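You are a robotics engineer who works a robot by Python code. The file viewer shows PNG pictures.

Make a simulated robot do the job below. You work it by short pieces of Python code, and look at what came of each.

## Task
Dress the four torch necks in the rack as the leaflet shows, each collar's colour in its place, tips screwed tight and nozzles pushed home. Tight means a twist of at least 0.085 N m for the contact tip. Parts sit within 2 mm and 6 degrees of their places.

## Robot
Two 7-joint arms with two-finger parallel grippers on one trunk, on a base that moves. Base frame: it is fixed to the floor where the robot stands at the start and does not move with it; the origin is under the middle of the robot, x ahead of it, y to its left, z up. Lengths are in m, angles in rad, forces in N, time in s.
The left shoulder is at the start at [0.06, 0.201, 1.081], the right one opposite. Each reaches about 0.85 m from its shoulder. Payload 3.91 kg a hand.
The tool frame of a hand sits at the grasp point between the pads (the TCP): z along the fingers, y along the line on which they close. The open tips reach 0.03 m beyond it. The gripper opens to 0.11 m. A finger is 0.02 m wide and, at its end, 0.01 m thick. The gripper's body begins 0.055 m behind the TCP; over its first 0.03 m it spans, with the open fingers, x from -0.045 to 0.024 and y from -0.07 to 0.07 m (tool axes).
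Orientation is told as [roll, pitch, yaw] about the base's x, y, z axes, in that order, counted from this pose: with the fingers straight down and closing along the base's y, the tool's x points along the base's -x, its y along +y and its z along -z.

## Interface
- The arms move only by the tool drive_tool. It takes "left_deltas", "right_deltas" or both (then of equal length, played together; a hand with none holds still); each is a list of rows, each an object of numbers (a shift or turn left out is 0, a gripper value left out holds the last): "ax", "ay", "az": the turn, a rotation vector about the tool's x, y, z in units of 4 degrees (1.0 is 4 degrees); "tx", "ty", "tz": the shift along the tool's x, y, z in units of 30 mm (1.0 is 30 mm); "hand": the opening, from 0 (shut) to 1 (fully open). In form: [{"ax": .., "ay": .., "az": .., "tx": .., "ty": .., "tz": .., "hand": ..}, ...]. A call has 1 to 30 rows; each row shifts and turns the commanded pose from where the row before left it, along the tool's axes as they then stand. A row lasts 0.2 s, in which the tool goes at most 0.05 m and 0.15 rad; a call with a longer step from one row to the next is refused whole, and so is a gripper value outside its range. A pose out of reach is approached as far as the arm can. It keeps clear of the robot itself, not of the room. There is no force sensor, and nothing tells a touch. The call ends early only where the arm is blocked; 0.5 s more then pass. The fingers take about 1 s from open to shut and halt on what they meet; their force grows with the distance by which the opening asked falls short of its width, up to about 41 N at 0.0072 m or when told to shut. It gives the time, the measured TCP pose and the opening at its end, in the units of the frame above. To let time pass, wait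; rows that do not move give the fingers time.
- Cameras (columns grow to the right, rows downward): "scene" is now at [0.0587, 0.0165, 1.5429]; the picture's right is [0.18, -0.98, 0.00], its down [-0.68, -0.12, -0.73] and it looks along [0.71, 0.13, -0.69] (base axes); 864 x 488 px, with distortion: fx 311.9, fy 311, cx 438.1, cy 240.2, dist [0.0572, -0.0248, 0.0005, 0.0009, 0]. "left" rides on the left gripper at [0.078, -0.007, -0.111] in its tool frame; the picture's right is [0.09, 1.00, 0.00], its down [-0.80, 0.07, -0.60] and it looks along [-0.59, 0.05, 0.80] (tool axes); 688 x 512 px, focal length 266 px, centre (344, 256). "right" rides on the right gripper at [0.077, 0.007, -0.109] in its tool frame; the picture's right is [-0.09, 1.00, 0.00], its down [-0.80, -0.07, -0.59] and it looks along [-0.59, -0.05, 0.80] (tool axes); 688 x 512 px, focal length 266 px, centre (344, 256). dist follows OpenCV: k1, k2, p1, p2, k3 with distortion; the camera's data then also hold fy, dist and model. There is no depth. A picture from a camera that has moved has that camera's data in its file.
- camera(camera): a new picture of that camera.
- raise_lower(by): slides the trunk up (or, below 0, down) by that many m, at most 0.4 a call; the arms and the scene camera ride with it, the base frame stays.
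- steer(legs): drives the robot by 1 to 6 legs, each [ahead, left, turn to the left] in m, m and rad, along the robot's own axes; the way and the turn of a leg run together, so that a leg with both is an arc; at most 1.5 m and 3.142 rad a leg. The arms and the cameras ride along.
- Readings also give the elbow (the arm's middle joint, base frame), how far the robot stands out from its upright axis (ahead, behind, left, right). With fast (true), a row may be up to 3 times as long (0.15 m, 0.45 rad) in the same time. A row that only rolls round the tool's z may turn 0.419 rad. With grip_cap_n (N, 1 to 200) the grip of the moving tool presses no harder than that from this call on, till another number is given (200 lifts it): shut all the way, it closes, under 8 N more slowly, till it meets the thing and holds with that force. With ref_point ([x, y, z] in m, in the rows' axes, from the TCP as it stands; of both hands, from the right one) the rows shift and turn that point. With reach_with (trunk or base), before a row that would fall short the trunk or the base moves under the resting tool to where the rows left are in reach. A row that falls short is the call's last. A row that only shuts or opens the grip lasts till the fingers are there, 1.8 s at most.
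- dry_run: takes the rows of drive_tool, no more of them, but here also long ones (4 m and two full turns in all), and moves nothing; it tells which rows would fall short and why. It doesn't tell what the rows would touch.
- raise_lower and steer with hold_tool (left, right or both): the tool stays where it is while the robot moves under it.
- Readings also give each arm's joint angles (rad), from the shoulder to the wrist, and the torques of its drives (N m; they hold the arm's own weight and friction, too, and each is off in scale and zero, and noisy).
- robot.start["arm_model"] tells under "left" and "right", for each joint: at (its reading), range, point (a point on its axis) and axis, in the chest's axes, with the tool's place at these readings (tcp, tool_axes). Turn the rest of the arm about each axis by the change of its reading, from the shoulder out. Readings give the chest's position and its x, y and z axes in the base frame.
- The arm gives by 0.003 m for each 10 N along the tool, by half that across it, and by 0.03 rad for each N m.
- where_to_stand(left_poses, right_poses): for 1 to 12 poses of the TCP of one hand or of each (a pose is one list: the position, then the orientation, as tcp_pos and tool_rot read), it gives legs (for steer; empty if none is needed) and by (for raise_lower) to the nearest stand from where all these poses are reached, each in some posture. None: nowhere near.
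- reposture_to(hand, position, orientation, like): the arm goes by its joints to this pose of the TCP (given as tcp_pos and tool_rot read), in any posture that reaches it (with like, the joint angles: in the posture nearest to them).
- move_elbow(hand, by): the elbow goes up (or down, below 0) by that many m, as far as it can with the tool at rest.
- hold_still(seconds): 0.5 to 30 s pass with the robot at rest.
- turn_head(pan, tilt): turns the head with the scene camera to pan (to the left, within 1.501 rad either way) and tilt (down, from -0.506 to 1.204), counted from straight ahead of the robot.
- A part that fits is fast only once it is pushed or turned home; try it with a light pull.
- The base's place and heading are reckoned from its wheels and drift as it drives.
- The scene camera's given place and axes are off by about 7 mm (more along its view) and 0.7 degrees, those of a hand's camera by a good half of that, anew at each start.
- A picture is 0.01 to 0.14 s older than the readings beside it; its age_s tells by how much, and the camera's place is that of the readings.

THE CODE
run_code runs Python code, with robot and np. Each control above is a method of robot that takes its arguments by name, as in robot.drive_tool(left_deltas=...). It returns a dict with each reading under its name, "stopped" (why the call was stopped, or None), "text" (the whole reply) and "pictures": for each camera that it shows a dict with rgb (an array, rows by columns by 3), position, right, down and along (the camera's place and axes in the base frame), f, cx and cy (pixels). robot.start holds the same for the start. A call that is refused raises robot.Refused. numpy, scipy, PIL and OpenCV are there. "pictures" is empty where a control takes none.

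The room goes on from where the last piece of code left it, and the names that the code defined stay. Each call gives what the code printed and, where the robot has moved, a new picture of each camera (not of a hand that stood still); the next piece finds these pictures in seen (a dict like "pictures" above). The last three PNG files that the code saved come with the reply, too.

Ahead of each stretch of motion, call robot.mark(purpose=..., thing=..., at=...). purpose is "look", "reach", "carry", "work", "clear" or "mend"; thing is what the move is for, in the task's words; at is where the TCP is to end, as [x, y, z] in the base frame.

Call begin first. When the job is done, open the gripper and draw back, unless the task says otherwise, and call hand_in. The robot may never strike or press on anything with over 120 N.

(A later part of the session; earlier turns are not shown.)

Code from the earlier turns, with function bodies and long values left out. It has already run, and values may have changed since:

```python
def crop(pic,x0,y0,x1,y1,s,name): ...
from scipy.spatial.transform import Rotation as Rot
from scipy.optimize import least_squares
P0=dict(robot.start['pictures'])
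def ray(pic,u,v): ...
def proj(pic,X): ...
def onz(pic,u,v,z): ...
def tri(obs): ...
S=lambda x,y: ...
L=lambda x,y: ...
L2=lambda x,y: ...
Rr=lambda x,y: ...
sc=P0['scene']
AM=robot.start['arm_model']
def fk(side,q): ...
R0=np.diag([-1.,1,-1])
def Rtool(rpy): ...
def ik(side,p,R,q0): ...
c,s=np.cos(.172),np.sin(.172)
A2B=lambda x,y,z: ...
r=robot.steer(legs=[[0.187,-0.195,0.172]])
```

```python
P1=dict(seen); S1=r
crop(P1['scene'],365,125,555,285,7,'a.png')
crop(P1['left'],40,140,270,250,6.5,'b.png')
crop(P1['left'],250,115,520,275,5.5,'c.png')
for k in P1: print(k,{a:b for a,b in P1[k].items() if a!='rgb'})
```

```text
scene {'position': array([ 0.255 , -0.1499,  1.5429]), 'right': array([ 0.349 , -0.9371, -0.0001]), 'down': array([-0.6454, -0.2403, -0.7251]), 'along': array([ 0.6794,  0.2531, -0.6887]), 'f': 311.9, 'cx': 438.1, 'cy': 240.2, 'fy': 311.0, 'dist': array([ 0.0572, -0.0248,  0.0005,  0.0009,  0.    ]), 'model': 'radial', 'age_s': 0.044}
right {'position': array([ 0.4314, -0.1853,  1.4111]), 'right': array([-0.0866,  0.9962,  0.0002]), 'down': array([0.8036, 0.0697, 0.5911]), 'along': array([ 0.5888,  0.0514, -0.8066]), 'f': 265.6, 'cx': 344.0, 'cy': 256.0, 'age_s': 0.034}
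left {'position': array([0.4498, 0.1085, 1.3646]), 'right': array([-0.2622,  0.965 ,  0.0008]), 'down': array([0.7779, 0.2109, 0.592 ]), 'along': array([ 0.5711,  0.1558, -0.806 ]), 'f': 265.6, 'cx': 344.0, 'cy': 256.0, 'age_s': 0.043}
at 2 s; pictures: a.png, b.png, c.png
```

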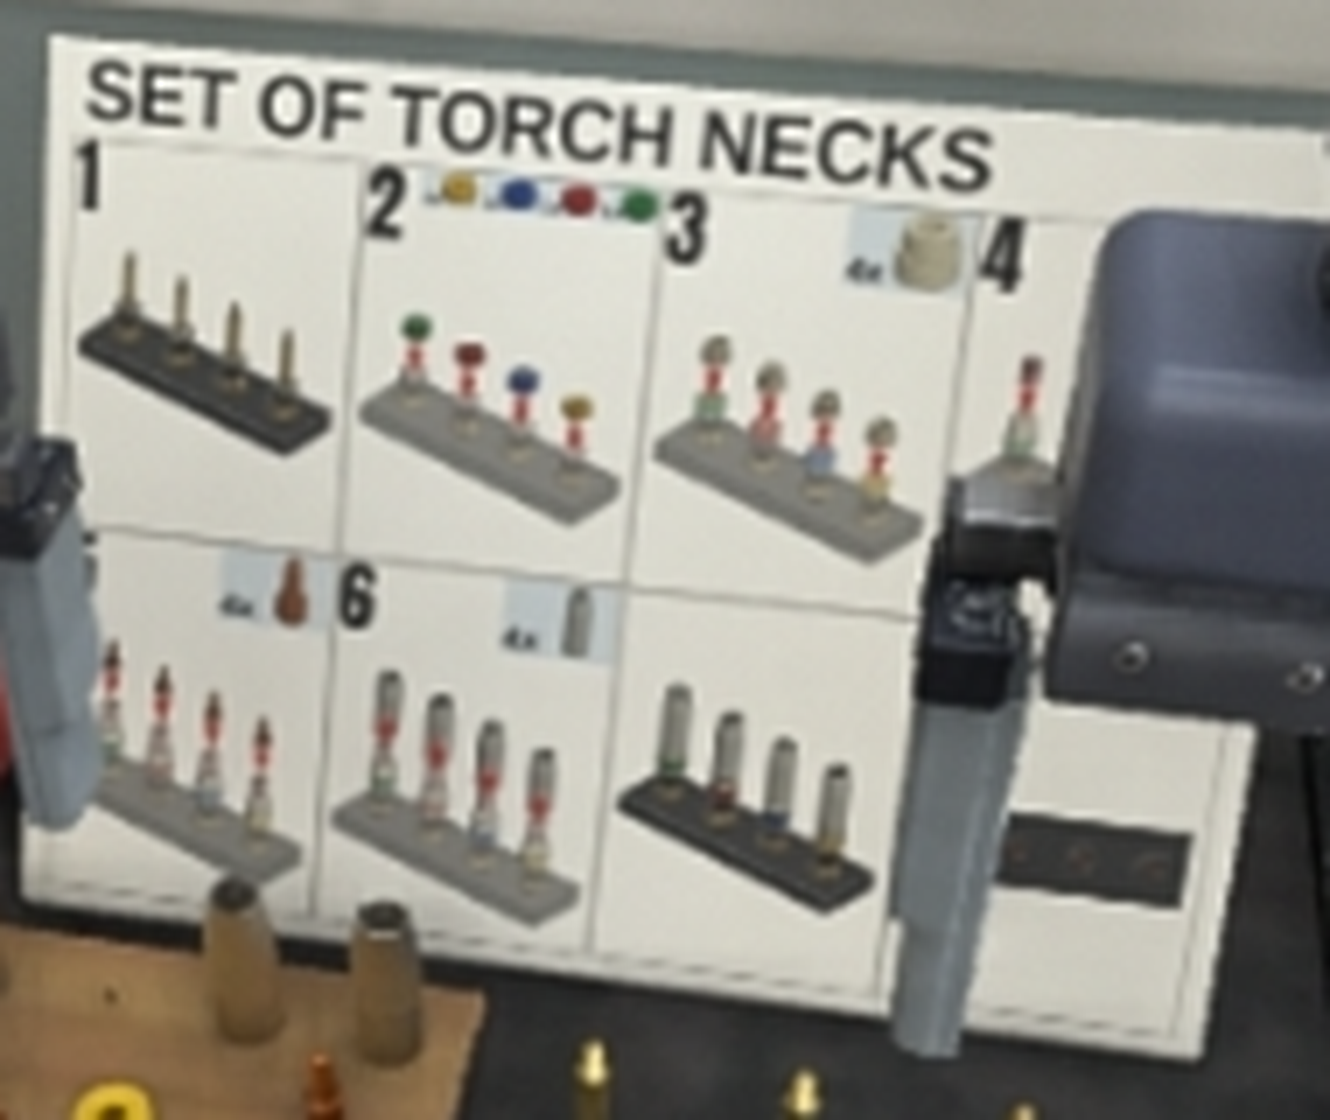

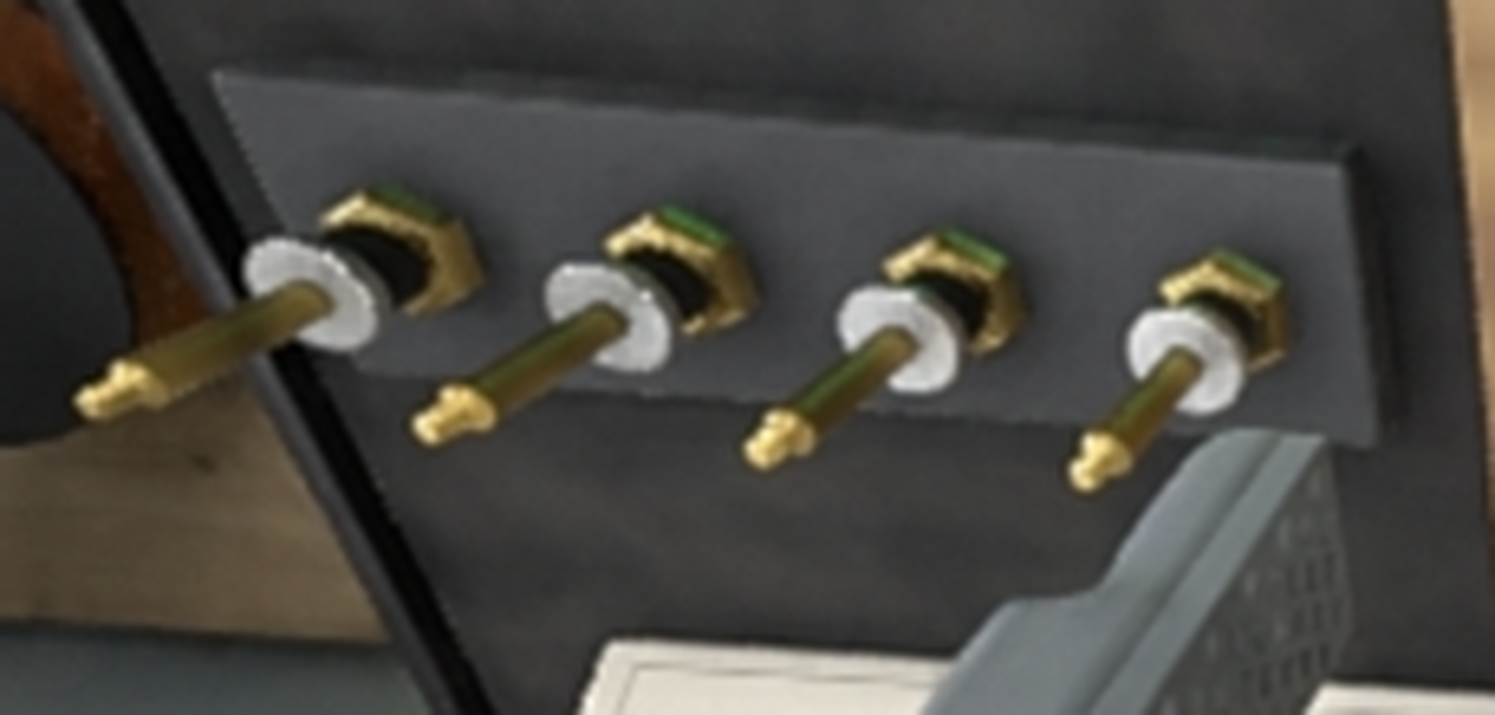

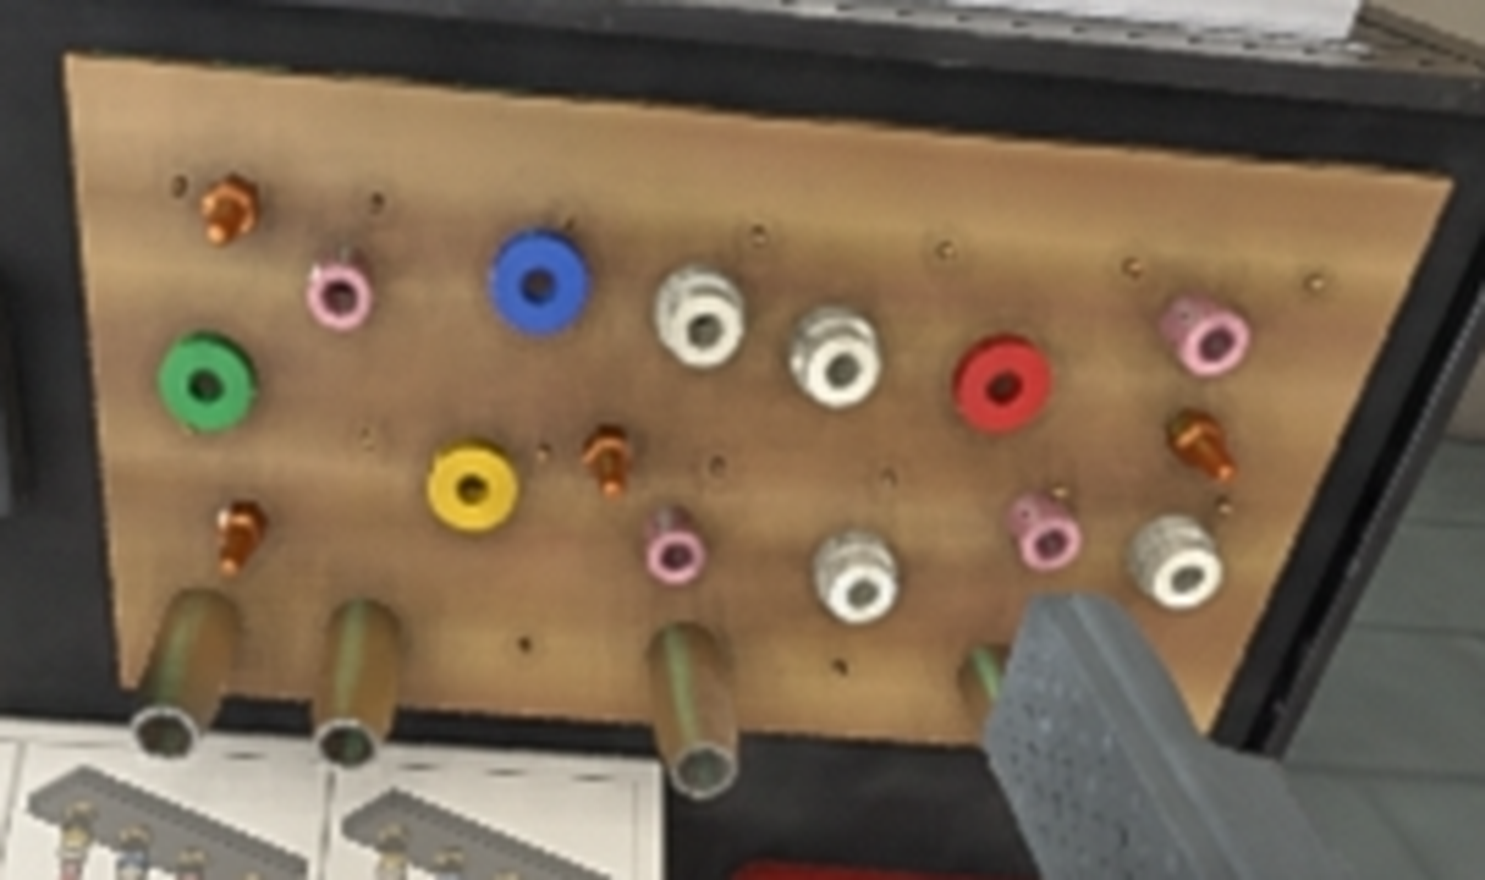

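```python
crop(P1['right'],450,130,688,270,6,'a.png')
crop(P1['right'],300,185,460,265,8,'b.png')
crop(P1['scene'],250,230,560,345,5,'c.png')
```

```text
at 2 s; pictures: a.png, b.png, c.png
```

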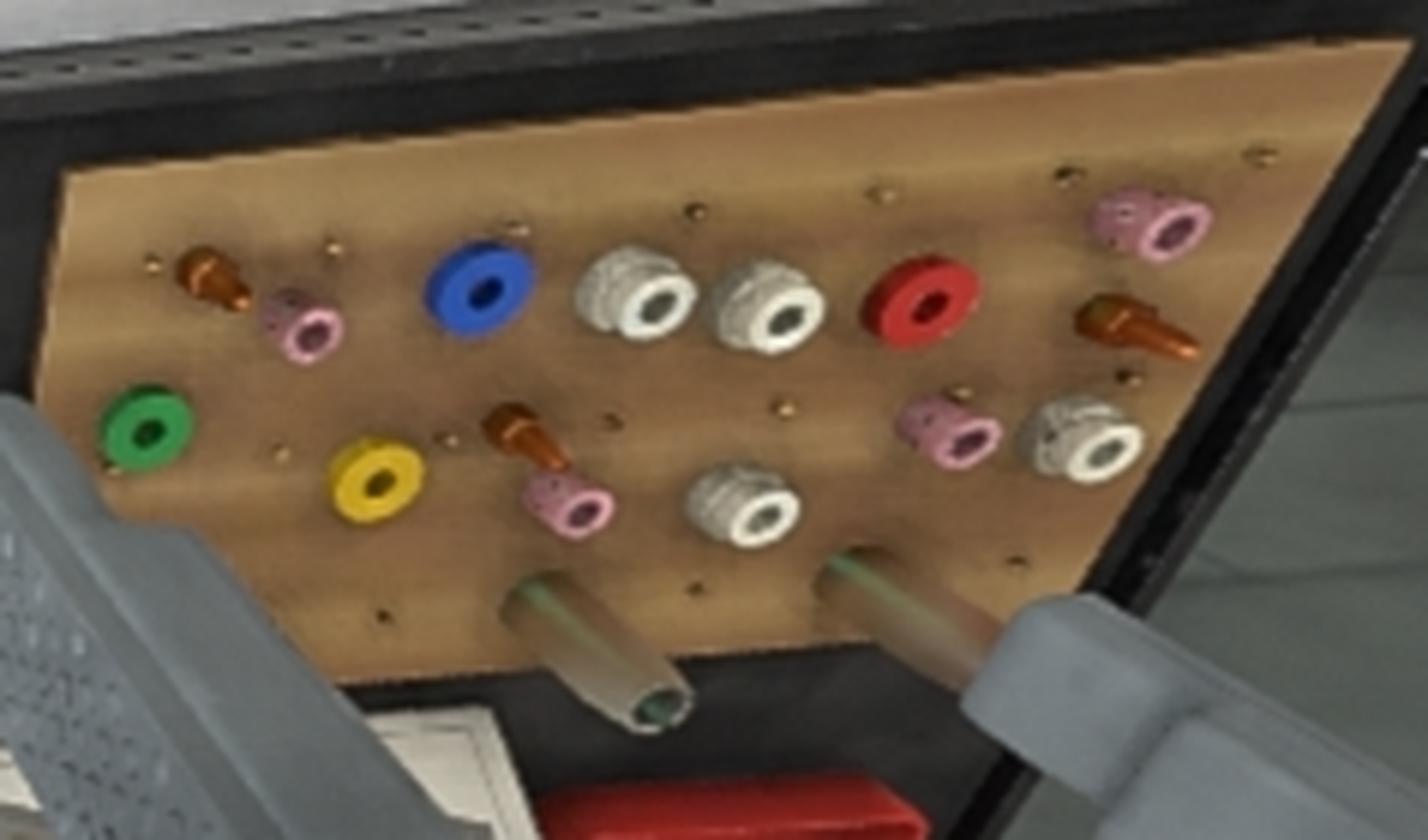

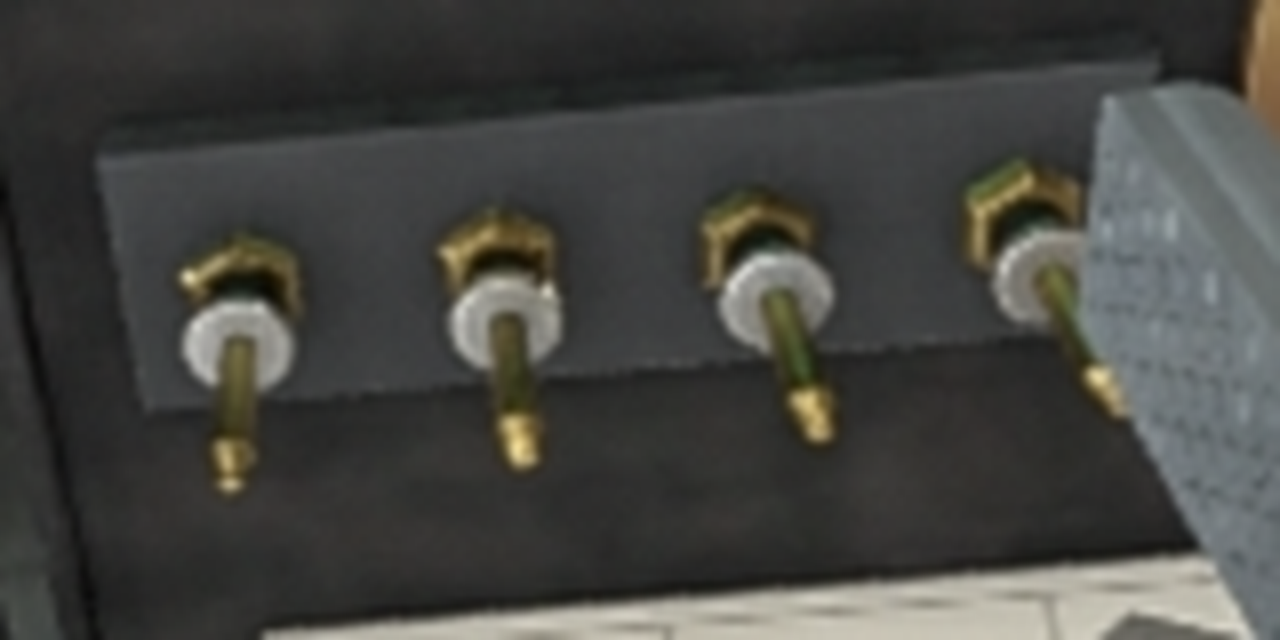

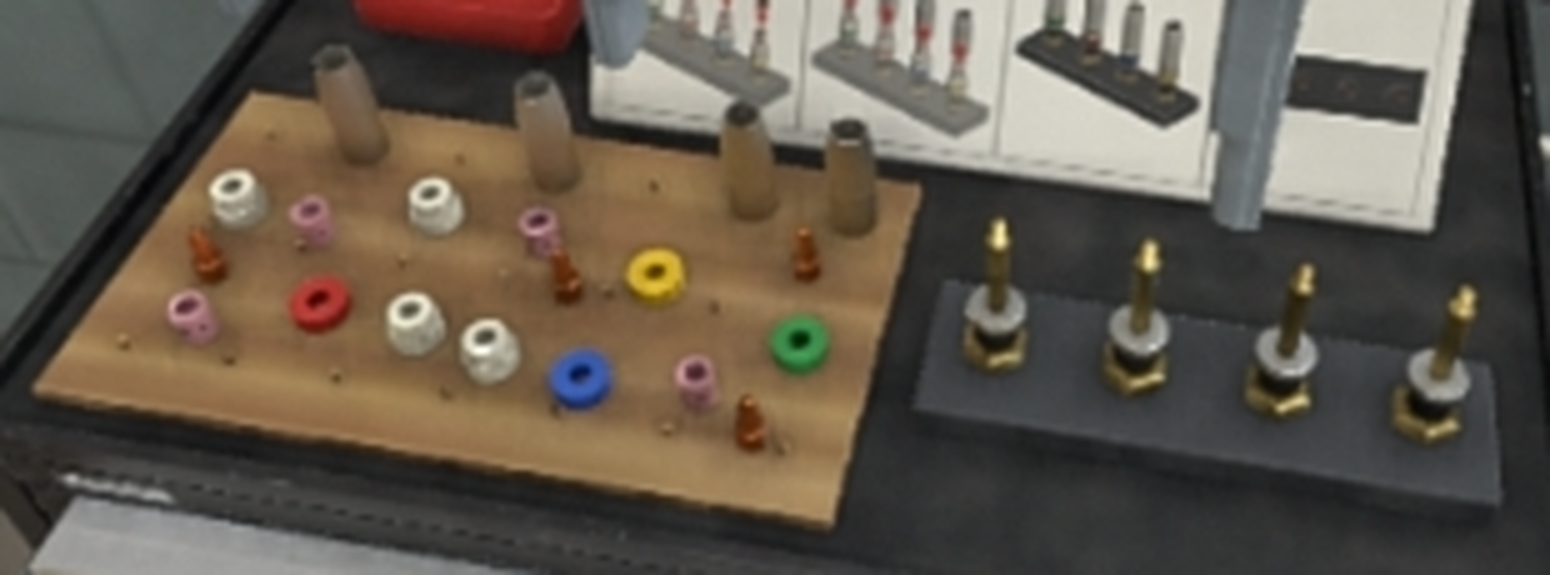

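```python
def C(x0,y0,s,d): return {k:(x0+v[0]/s,y0+v[1]/s) for k,v in d.items()}   # edge-based pixel coordinates
OBS={}
OBS['s0']=(P0['scene'],'scene',0,C(320,195,5,dict(red=(295,305),blue=(552,332),yellow=(582,247),green=(728,284),w1=(180,223),w2=(362,209),w3=(387,300),w4=(463,313),p1=(185,322),p3=(468,219),p4=(657,315),bFL=(60,408),bFR=(805,415),bBL=(146,156),bBR=(778,160),n2=(450,102),n3=(641,102),n4=(737,102),t1=(174,262),t2=(506,235),t3=(711,194),t4=(717,326),f4=(1277,231),f3=(1152,230),f2=(1028,228),rFR=(1338,322))))
OBS['l0']=(P0['left'],'left',0,{**C(200,190,6,dict(red=(912,352),blue=(466,340),yellow=(469,496),green=(212,453),w1=(1139,484),w2=(841,535),w3=(747,370),w4=(614,358),p1=(1081,299),p2=(999,472),p3=(660,529),p4=(291,380),bFL=(1274,121),bFR=(22,226),bBL=(1243,610),n2=(703,730),n1=(1028,708),t1=(1122,413),t2=(570,500),t3=(263,600))),**C(20,220,6,dict(f4=(420,423),f3=(606,411),rFR=(340,283),s4=(266,562),s3=(475,550)))})
OBS['r0']=(P0['right'],'right',0,C(370,180,6,dict(red=(893,394),green=(257,567),w1=(1098,481),p1=(1074,328),p2=(964,489),p4=(357,497),bFL=(1251,153),bFR=(130,402),bBL=(1137,585),t1=(1117,418),t4=(278,499))))
OBS['l1']=(P1['left'],'left',1,{**C(250,115,5.5,dict(green=(206,385),blue=(539,286),yellow=(473,489),red=(1004,385),w4=(705,329),w3=(841,369),w2=(861,593),w1=(1187,578),p4=(340,297),p3=(676,555),p2=(1051,542),p1=(1216,342),t4=(218,235),t3=(230,566),t2=(613,488),t1=(1226,472),n4=(163,735),n3=(347,744),n2=(703,769),bFR=(65,54),bFL=(1455,180),bBR=(120,688))),**C(40,140,6.5,dict(s4=(93,404),s3=(430,429),s2=(762,452),s1=(1086,476),f4=(311,294),f3=(608,317),f2=(898,339),f1=(1184,361),rFR=(213,72),rFL=(1343,162),rBL=(1378,445)))})
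OBS['r1']=(P1['right'],'right',1,{**C(450,130,6,dict(green=(149,432),blue=(485,292),yellow=(380,483),red=(930,304),w4=(658,307),w3=(786,319),w2=(765,517),w1=(1105,452),p4=(314,338),p3=(584,513),p2=(970,441),p1=(1176,230),t4=(243,302),t2=(562,463),t1=(1190,350),n2=(660,707),bFR=(66,172),bFL=(1415,40))),**C(300,185,8,dict(s4=(230,482),s3=(522,458),s2=(820,434),f4=(238,347),f3=(506,322),f2=(777,298),rFR=(98,157),rBR=(146,413),rFL=(1158,60)))})
OBS['s1']=(P1['scene'],'scene',1,C(250,230,5,dict(green=(800,340),blue=(581,374),yellow=(655,271),red=(319,299),w4=(487,337),w3=(411,311),w2=(432,192),w1=(233,186),p4=(696,371),p3=(538,221),p2=(309,210),p1=(187,305),t4=(748,399),t3=(803,232),t2=(560,252),t1=(199,231),n1=(331,56),n2=(535,84),n3=(743,113),n4=(849,128),bFL=(33,389),bFR=(833,523),bBR=(921,184),bBL=(253,93),s1=(999,225),s2=(1150,245),s3=(1305,269),s4=(1466,292),f1=(996,307),f2=(1139,329),f3=(1286,351),f4=(1438,375),rFL=(914,406),rFR=(1500,501),rBR=(1493,364),rBL=(944,281))))
def adj(pic,d):
    Rc=np.stack([pic['right'],pic['down'],pic['along']],1); U,_,Vt=np.linalg.svd(Rc); Rc=U@Vt
    q=dict(pic); q['position']=np.array(pic['position'])+Rc@d[:3]; Rn=Rc@Rot.from_rotvec(d[3:]).as_matrix()
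    q['right'],q['down'],q['along']=Rn.T; return q
names=sorted({k for o in OBS.values() for k in o[3]})
grp=lambda k:'c' if k in('red','blue','green','yellow') else k[0]
groups=sorted({grp(k) for k in names})
X0={k:tri([(o[0],*o[3][k]) for o in OBS.values() if k in o[3]])[0] for k in names}
cams=['scene','left','right']
def unpack(x):
    i=0; xy=x[:2*len(names)].reshape(-1,2); i=2*len(names); z=dict(zip(groups,x[i:i+len(groups)])); i+=len(groups)
    m=x[i:i+18].reshape(3,6); i+=18; n=x[i:i+36].reshape(6,6); i+=36
    return {k:np.r_[xy[j],z[grp(k)]] for j,k in enumerate(names)},z,m,n,x[i:]
def res(x):
    X,z,m,n,dr=unpack(x); out=[]
    for j,(pic,cam,st,ob) in enumerate(OBS.values()):
        q=adj(pic,m[cams.index(cam)]+n[j]); Pw=np.array([X[k] for k in ob])
        if st==0: Pw=Pw@Rot.from_rotvec([0,0,dr[2]]).as_matrix().T+[dr[0],dr[1],0]
        out.append(((proj(q,Pw)-np.array(list(ob.values())))/.35).ravel())
    out+= [(m/np.array([[.004]*3+[.007]*3,[.0025]*3+[.005]*3,[.0025]*3+[.005]*3])).ravel(),(n/np.array([.0008]*3+[.0015]*3)).ravel(),dr/[.005,.005,.01]]
    for i in '1234': out.append((X['s'+i]-X['f'+i])[:2]/.0003)
    return np.concatenate(out)
x0=np.r_[np.array([X0[k][:2] for k in names]).ravel(),[np.mean([X0[k][2] for k in names if grp(k)==g]) for g in groups],np.zeros(18+36+3)]
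sol=least_squares(res,x0,loss='soft_l1',x_scale=1e-3)
X,z,m,n,dr=unpack(sol.x); print(np.sqrt(np.mean(sol.fun**2)),z); print(m);print(n);print(dr)
cov=np.linalg.inv(sol.jac.T@sol.jac); sd=np.sqrt(np.diag(cov)); print('sd',sd[:2],sd[2*len(names):2*len(names)+len(groups)+18])
TH=.175; Rw=Rot.from_rotvec([0,0,TH]).as_matrix()
for k in names: print(k,X[k],(Rw.T@X[k])[:2])
```

```text
0.5902821341788602 {'b': np.float64(0.9680214377893644), 'c': np.float64(0.9782997691450563), 'f': np.float64(1.010203515852636), 'n': np.float64(1.0315416547624439), 'p': np.float64(0.9868818319640176), 'r': np.float64(0.9787595543947513), 's': np.float64(1.063716668709204), 't': np.float64(0.9988202780837736), 'w': np.float64(0.9869964063473418)}
[[-0.0059 -0.001   0.0049  0.0001 -0.0151 -0.0067]
 [-0.0001 -0.0052  0.0019 -0.0014  0.0016  0.002 ]
 [-0.0016  0.0031 -0.0106 -0.0024 -0.0007  0.005 ]]
[[ 0.0002 -0.0001  0.      0.0002  0.0003 -0.0001]
 [ 0.0003 -0.0004 -0.      0.0008 -0.0004  0.0002]
 [-0.0001  0.0002  0.     -0.0001 -0.0004 -0.0005]
 [-0.0003  0.0001  0.0002 -0.0009  0.0005 -0.    ]
 [-0.0001  0.     -0.0003 -0.0001  0.0003  0.001 ]
 [-0.0003  0.0001  0.0001 -0.0002 -0.0007 -0.0001]]
[ 0.0006 -0.0003 -0.0023]
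sd [0.0052 0.0055] [0.0058 0.0056 0.0054 0.0052 0.0056 0.0057 0.0049 0.0054 0.0056 0.003  0.0032 0.0043 0.0035 0.004  0.0034 0.0023 0.0036 0.0032 0.0033 0.0031 0.0036 0.0028
 0.0034 0.0035 0.0035 0.0031 0.0038]
bBL [0.6613 0.4005 0.968 ] [0.7209 0.2793]
bBR [0.7251 0.0535 0.968 ] [ 0.7234 -0.0736]
bFL [0.4803 0.367  0.968 ] [0.5369 0.2778]
bFR [0.5435 0.0205 0.968 ] [ 0.5388 -0.0745]
blue [0.5642 0.1465 0.9783] [0.5811 0.046 ]
f1 [ 0.6383 -0.0153  1.0102] [ 0.6259 -0.1262]
f2 [ 0.6491 -0.0741  1.0102] [ 0.6263 -0.186 ]
f3 [ 0.6598 -0.1328  1.0102] [ 0.6266 -0.2457]
f4 [ 0.6704 -0.1915  1.0102] [ 0.6269 -0.3053]
green [0.6136 0.0666 0.9783] [ 0.6158 -0.0413]
n1 [0.6474 0.3198 1.0315] [0.6932 0.2022]
n2 [0.6654 0.2218 1.0315] [0.6939 0.1025]
n3 [0.683  0.1242 1.0315] [0.6942 0.0033]
n4 [0.6926 0.0752 1.0315] [ 0.6951 -0.0465]
p1 [0.5294 0.3202 0.9869] [0.5771 0.2231]
p2 [0.5934 0.306  0.9869] [0.6376 0.1981]
p3 [0.6253 0.2043 0.9869] [0.6513 0.0923]
p4 [0.5776 0.0973 0.9869] [ 0.5857 -0.0048]
rBL [0.666  0.0186 0.9788] [ 0.659  -0.0976]
rBR [ 0.7094 -0.2144  0.9788] [ 0.6613 -0.3347]
rFL [0.5994 0.0066 0.9788] [ 0.5914 -0.0978]
rFR [ 0.6428 -0.2254  0.9788] [ 0.5938 -0.3338]
red [0.5572 0.2758 0.9783] [0.5967 0.1746]
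s1 [ 0.6383 -0.0152  1.0637] [ 0.6259 -0.1261]
s2 [ 0.6492 -0.074   1.0637] [ 0.6264 -0.1859]
s3 [ 0.6599 -0.1327  1.0637] [ 0.6267 -0.2456]
s4 [ 0.6705 -0.1914  1.0637] [ 0.6269 -0.3052]
t1 [0.5579 0.3354 0.9988] [0.6078 0.2331]
t2 [0.6051 0.1785 0.9988] [0.6269 0.0704]
t3 [0.6549 0.0825 0.9988] [ 0.6592 -0.0327]
t4 [0.566  0.0664 0.9988] [ 0.5689 -0.0332]
w1 [0.5937 0.3493 0.987 ] [0.6454 0.2406]
w2 [0.6226 0.2604 0.987 ] [0.6584 0.148 ]
w3 [0.5618 0.2285 0.987 ] [0.593  0.1272]
w4 [0.5611 0.1902 0.987 ] [0.5857 0.0895]
yellow [0.6244 0.144  0.9783] [0.64   0.0331]
at 2 s; pictures: none, as the robot has not moved
```

```python
MAP={k:X[k].copy() for k in X}; MOUNT={c:m[i].copy() for i,c in enumerate(cams)}
W=lambda x,y,z:Rw@np.array([x,y,z],float)
CMD={'left':[np.array([0.5254,0.1283,1.2535]),Rtool([0,0,.176])],'right':[np.array(S1['right_tcp_pos']),Rtool([0,0,.176])]}
def curve(pts,rad):
    pts=[np.array(p,float) for p in pts]; out=[pts[0]]
    for i in range(1,len(pts)-1):
        a,b,c=pts[i-1],pts[i],pts[i+1]; la,lc=np.linalg.norm(b-a),np.linalg.norm(c-b)
        ri=rad[i-1] if np.ndim(rad) else rad
        ra=min(ri,la*(.5 if i>1 else .95)); rc=min(ri,lc*(.5 if i<len(pts)-2 else .95))
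        p0=b+(a-b)*ra/max(la,1e-9); p2=b+(c-b)*rc/max(lc,1e-9)
        for t in np.linspace(0,1,15): out.append((1-t)**2*p0+2*t*(1-t)*b+t*t*p2)
    out.append(pts[-1]); out=np.array(out); s=np.r_[0,np.cumsum(np.linalg.norm(np.diff(out,axis=0),axis=1))]
    return out,s
def prof(n,e=.3):
    t=(np.arange(n)+.5)/n; v=np.minimum(1,np.minimum(t,1-t)/e+.12); return np.cumsum(v)/v.sum()
def plan(side,vias,R=None,hand=None,step=.04,rstep=.13,rad=.04,n=None,rwin=(0,1),hwin=(0,1),h0=None,rotvec=None):
    p,Rc=CMD[side]; out,s=curve([p]+list(vias),rad)
    rv=np.zeros(3) if R is None else Rot.from_matrix(Rc.T@R).as_rotvec()
    if rotvec is not None: rv=np.array(rotvec,float)
    rf=lambda f:np.clip((f-rwin[0])/(rwin[1]-rwin[0]),0,1)
    if n is None:
        for n in range(1,31):
            f=np.r_[0,prof(n)]
            if np.diff(f).max()*s[-1]<=step and np.diff(rf(f)).max()*np.linalg.norm(rv)<=rstep: break
    poses=[]
    for f in prof(n):
        pp=np.array([np.interp(f*s[-1],s,out[:,i]) for i in range(3)]) if s[-1]>0 else p.copy()
        h=None
        if hand is not None and f>=hwin[0]:
            h=hand if h0 is None else h0+(hand-h0)*np.clip((f-hwin[0])/(hwin[1]-hwin[0]),0,1)
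        poses.append((pp,Rc@Rot.from_rotvec(rv*rf(f)).as_matrix(),h))
    return poses
def rows_of(side,poses):
    p,Rc=CMD[side]; rows=[]
    for pp,RR,h in poses:
        t=Rc.T@(pp-p)/.03; a=np.degrees(Rot.from_matrix(Rc.T@RR).as_rotvec())/4
        row=dict(tx=t[0],ty=t[1],tz=t[2],ax=a[0],ay=a[1],az=a[2]); row={k:round(float(v),5) for k,v in row.items()}
        if h is not None: row['hand']=round(float(h),4)
        rows.append(row); p,Rc=pp,RR
    return rows
LOG=[]
def run(left=None,right=None,quiet=False,**kw):
    a={}
    if left: a['left_deltas']=rows_of('left',left)
    if right: a['right_deltas']=rows_of('right',right)
    r=robot.drive_tool(**a,**kw)
    if left: CMD['left']=[left[-1][0].copy(),left[-1][1].copy()]
    if right: CMD['right']=[right[-1][0].copy(),right[-1][1].copy()]
    LOG.append(dict(r={k:v for k,v in r.items() if k!='pictures'},cmd=[c.copy() for c in CMD['left']]))
    if not quiet or r['stopped']:
        for sd_ in (['left'] if left else [])+(['right'] if right else []):
            print(sd_,'t',r['time'],'tcp',r[sd_+'_tcp_pos'],'err mm',((np.array(r[sd_+'_tcp_pos'])-CMD[sd_][0])*1e3).round(1),'rot',r[sd_+'_tool_rot'],'gap',r[sd_+'_finger_gap'],'tq',r[sd_+'_joint torques'],'stopped',r['stopped'])
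    if r['stopped']: print(r['text'])
    return r
g=MAP['green']
pl=plan('left',[[g[0],g[1],1.12]],R=Rtool([0,0,TH]),hand=.37,h0=1,n=12)
pr=plan('right',[W(.44,-.41,1.26),W(.46,-.40,1.10)],R=Rtool([0,-.78,TH+.85]),n=12,rad=.12)
print(max(np.linalg.norm([r_[k] for k in('ax','ay','az')])*4*np.pi/180 for r_ in rows_of('right',pr)),max(np.linalg.norm([r_[k] for k in('tx','ty','tz')])*.03 for r_ in rows_of('right',pr)))
print(robot.dry_run(left_deltas=rows_of('left',pl),right_deltas=rows_of('right',pr))['text'])
print('post',Rw.T@tri([(adj(P1['right'],MOUNT['right']),275,108),(adj(P1['scene'],MOUNT['scene']),548,492)])[0], Rw.T@onz(adj(P1['right'],MOUNT['right']),275,108,0))
for nm,uv in dict(TL=(372,130),BL=(368,253),BR=(537,276)).items(): print(nm,[ (Rw.T@onz(adj(P1['scene'],MOUNT['scene']),*uv,zz)).round(3) for zz in (.96,1.15,1.2)])
print(Rw.T@tri([(adj(P1['scene'],MOUNT['scene']),372,130),(adj(P0['scene'],MOUNT['scene']),411,110)])[0])
```

```text
0.12327531304433496 0.030273785822721277
every row is in reach
post [ 0.5423 -0.5816 -0.0546] [ 0.5387 -0.5955  0.    ]
TL [array([1.445, 0.349, 0.96 ]), array([1.047, 0.174, 1.15 ]), array([0.942, 0.128, 1.2  ])]
BL [array([0.745, 0.106, 0.96 ]), array([0.576, 0.011, 1.15 ]), array([ 0.531, -0.014,  1.2  ])]
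BR [array([ 0.75 , -0.319,  0.96 ]), array([ 0.579, -0.275,  1.15 ]), array([ 0.534, -0.264,  1.2  ])]
[0.881  0.101  1.2282]
at 2 s; pictures: scene
```

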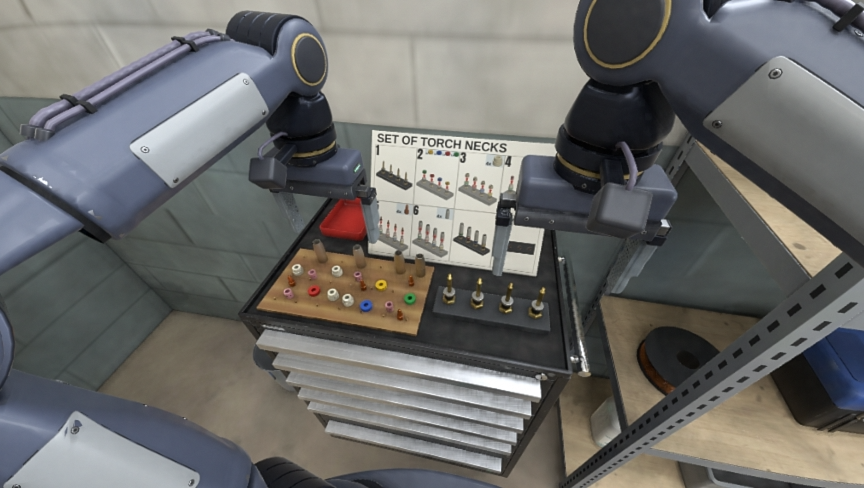

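```python
robot.mark(purpose='reach',thing='green collar',at=[float(g[0]),float(g[1]),1.0])
r=run(left=pl,right=pr); print(r['text']); print(CMD['right'][0],Rot.from_matrix(CMD['right'][1]@R0).as_euler('xyz'))
```

```text
left t 6.3 tcp [0.6128, 0.0664, 1.1206] err mm [-0.8 -0.2  0.6] rot [0.001, 0.006, 0.176] gap 0.041 tq [-3.85, -10.52, 2.13, -5.95, 0.02, 0.1, -0.07] stopped None
right t 6.3 tcp [0.5207, -0.3134, 1.102] err mm [-1.9  0.4  2. ] rot [-0.001, -0.778, 1.028] gap 0.1097 tq [0.93, 3.88, 2.94, -6.07, 0.44, -0.49, -0.02] stopped None
time: 6.3
left_tcp_pos: [0.6128, 0.0664, 1.1206]
left_tool_rot: [0.001, 0.006, 0.176]
left_finger_gap: 0.041
left_joint angles: [-0.225, 0.333, 0.087, 1.567, -0.368, 1.37, 0.407]
left_joint torques: [-3.85, -10.52, 2.13, -5.95, 0.02, 0.1, -0.07]
left_elbow: [0.3146, 0.1337, 1.3886]
right_tcp_pos: [0.5207, -0.3134, 1.102]
right_tool_rot: [-0.001, -0.778, 1.028]
right_finger_gap: 0.1097
right_joint angles: [-0.609, -0.583, -0.532, 2.402, -0.099, 0.738, -0.81]
right_joint torques: [0.93, 3.88, 2.94, -6.07, 0.44, -0.49, -0.02]
right_elbow: [0.1779, -0.583, 1.3095]
left joints allow a turn about the tool's z of: [4.014, -2.793]
right joints allow a turn about the tool's z of: [5.411, -3.316]
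trunk travel left (down, up): [-0.525, 0.065]
robot x, y, heading: [0.1972, -0.1763, 0.178]
stands out: [0.499, 0.287, 0.358, 0.475]
chest position: [0.2003, -0.176, 1.0815]
chest axes: [[0.9846, 0.1748, -0.0009], [-0.1748, 0.9846, 0.0004], [0.0009, -0.0002, 1.0]]
head pan, tilt: [0.182, 0.757]
[ 0.5226 -0.3138  1.1   ] [-0.    -0.78   1.025]
at 6 s; pictures: scene, right, left
```

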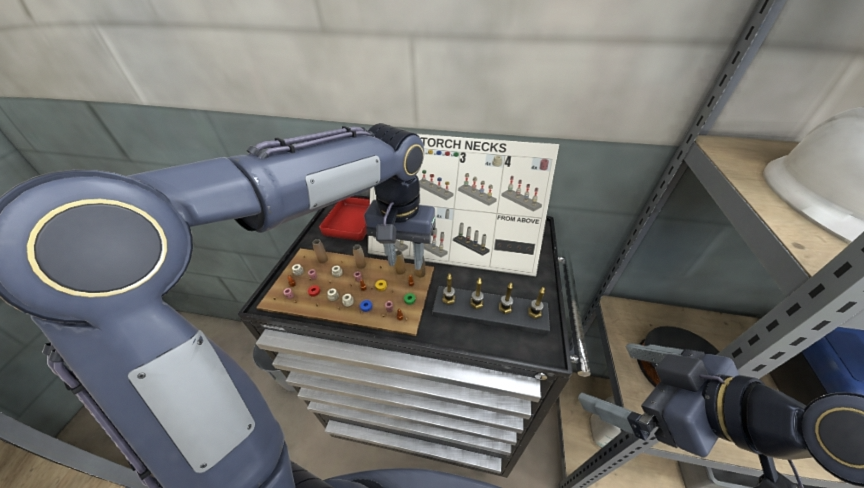

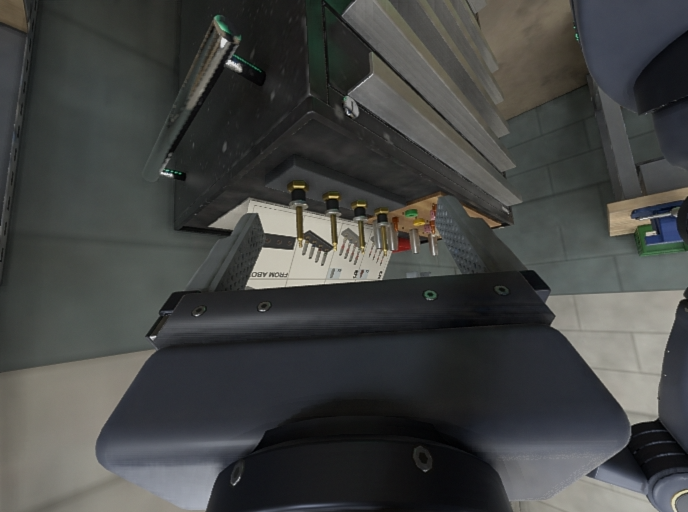

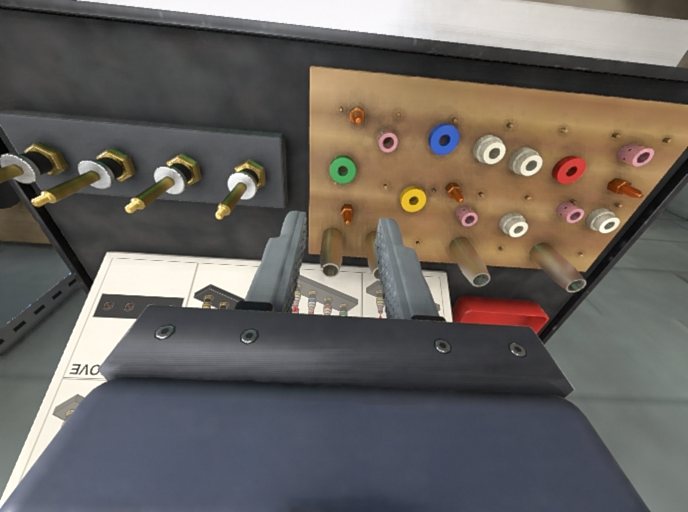

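```python
P2=dict(seen); S2=r
crop(P2['left'],300,55,520,290,5,'a.png')
crop(P2['left'],480,70,688,305,5,'b.png')
crop(P2['left'],0,100,300,235,5,'c.png')
```

```text
at 6 s; pictures: a.png, b.png, c.png
```

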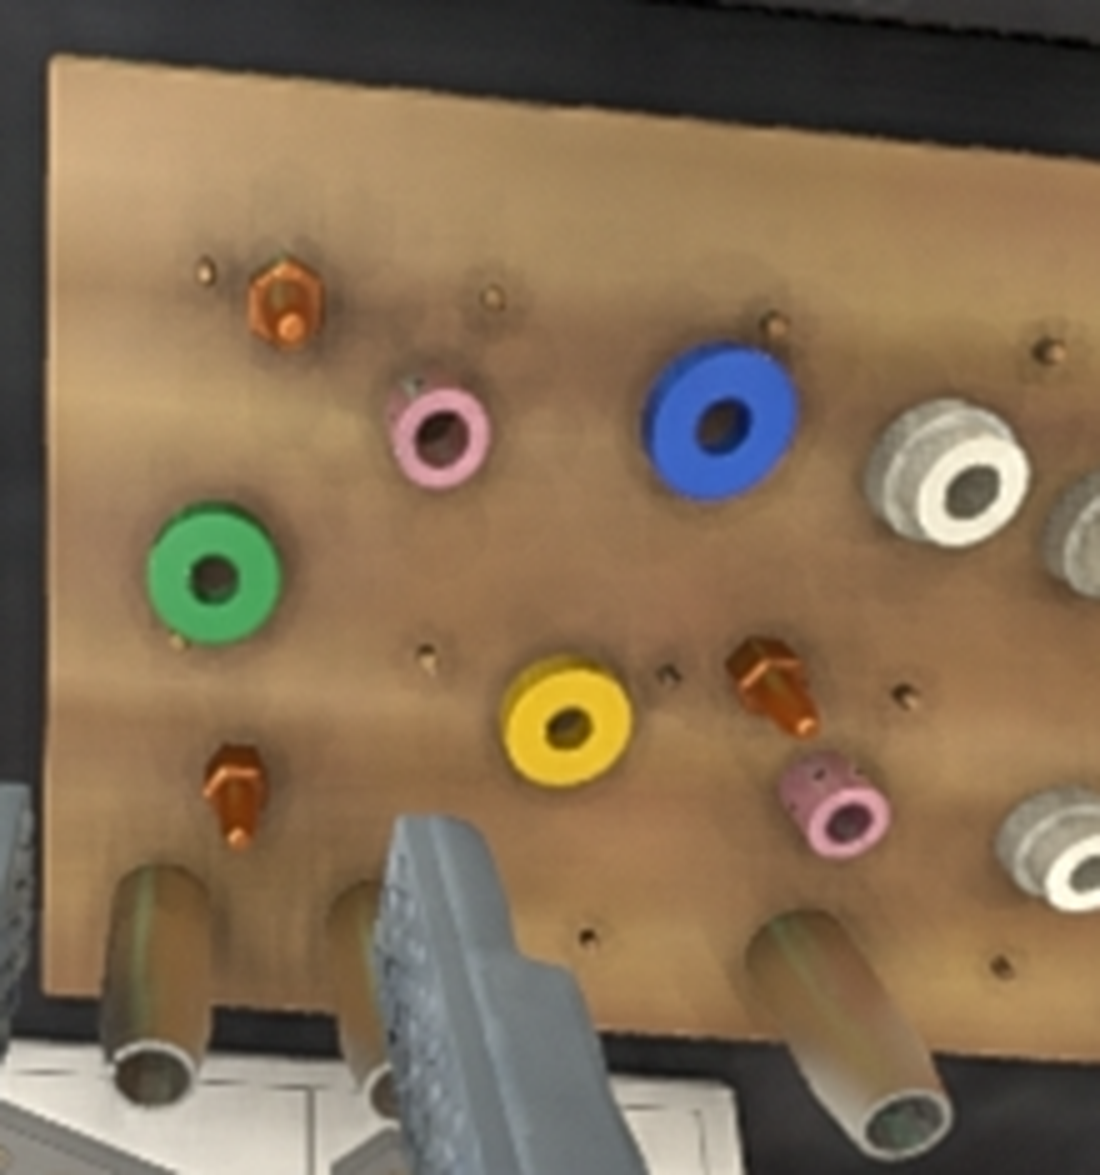

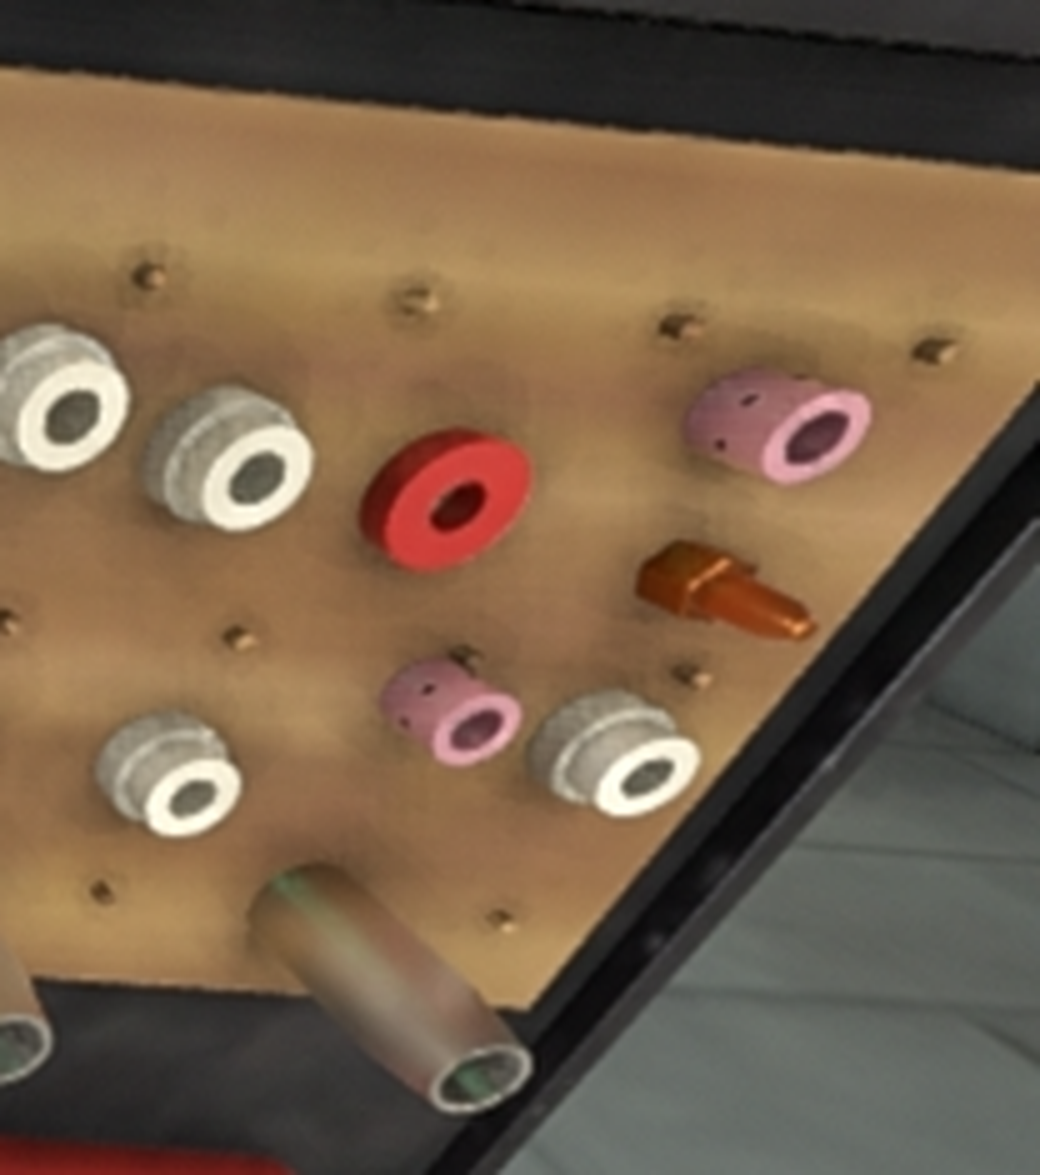

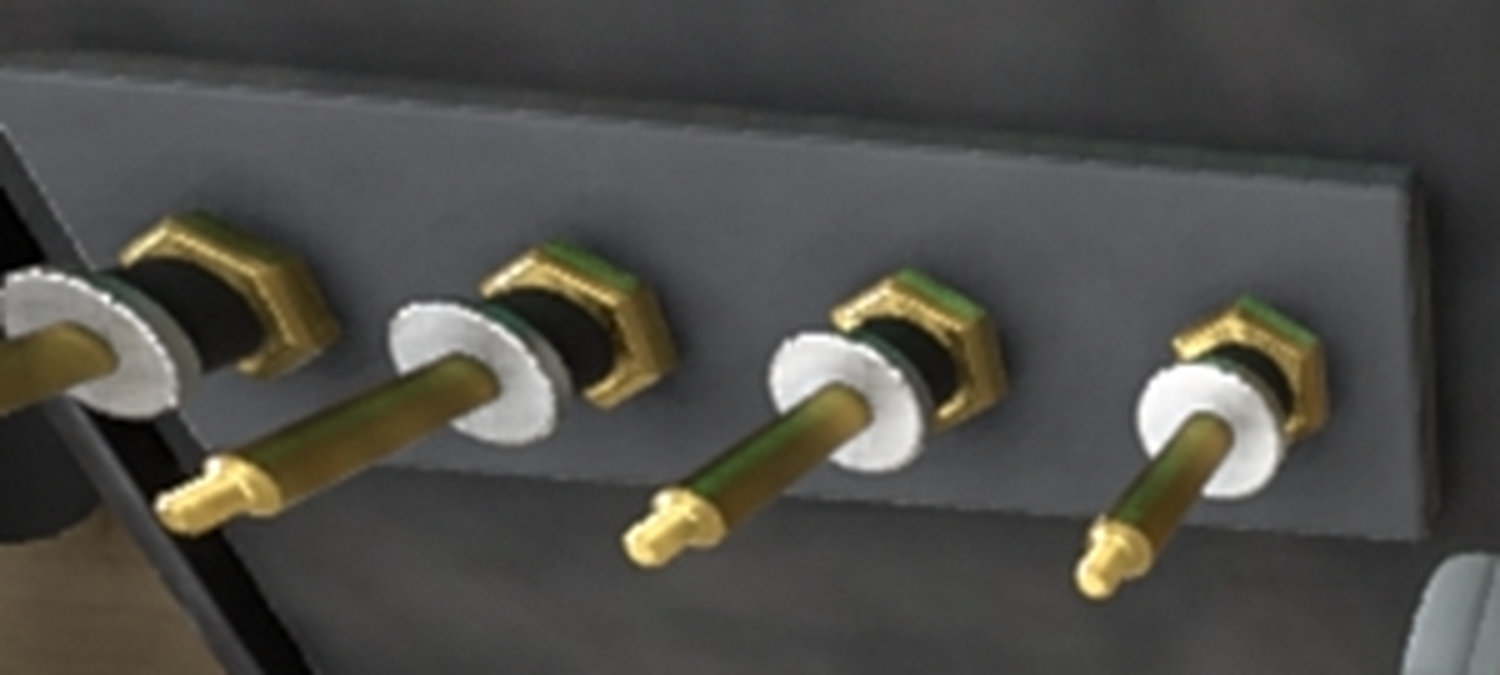

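```python
crop(P2['right'],260,150,460,275,7,'a.png')
crop(P2['scene'],410,130,570,285,7,'b.png')
```

```text
at 6 s; pictures: a.png, b.png
```

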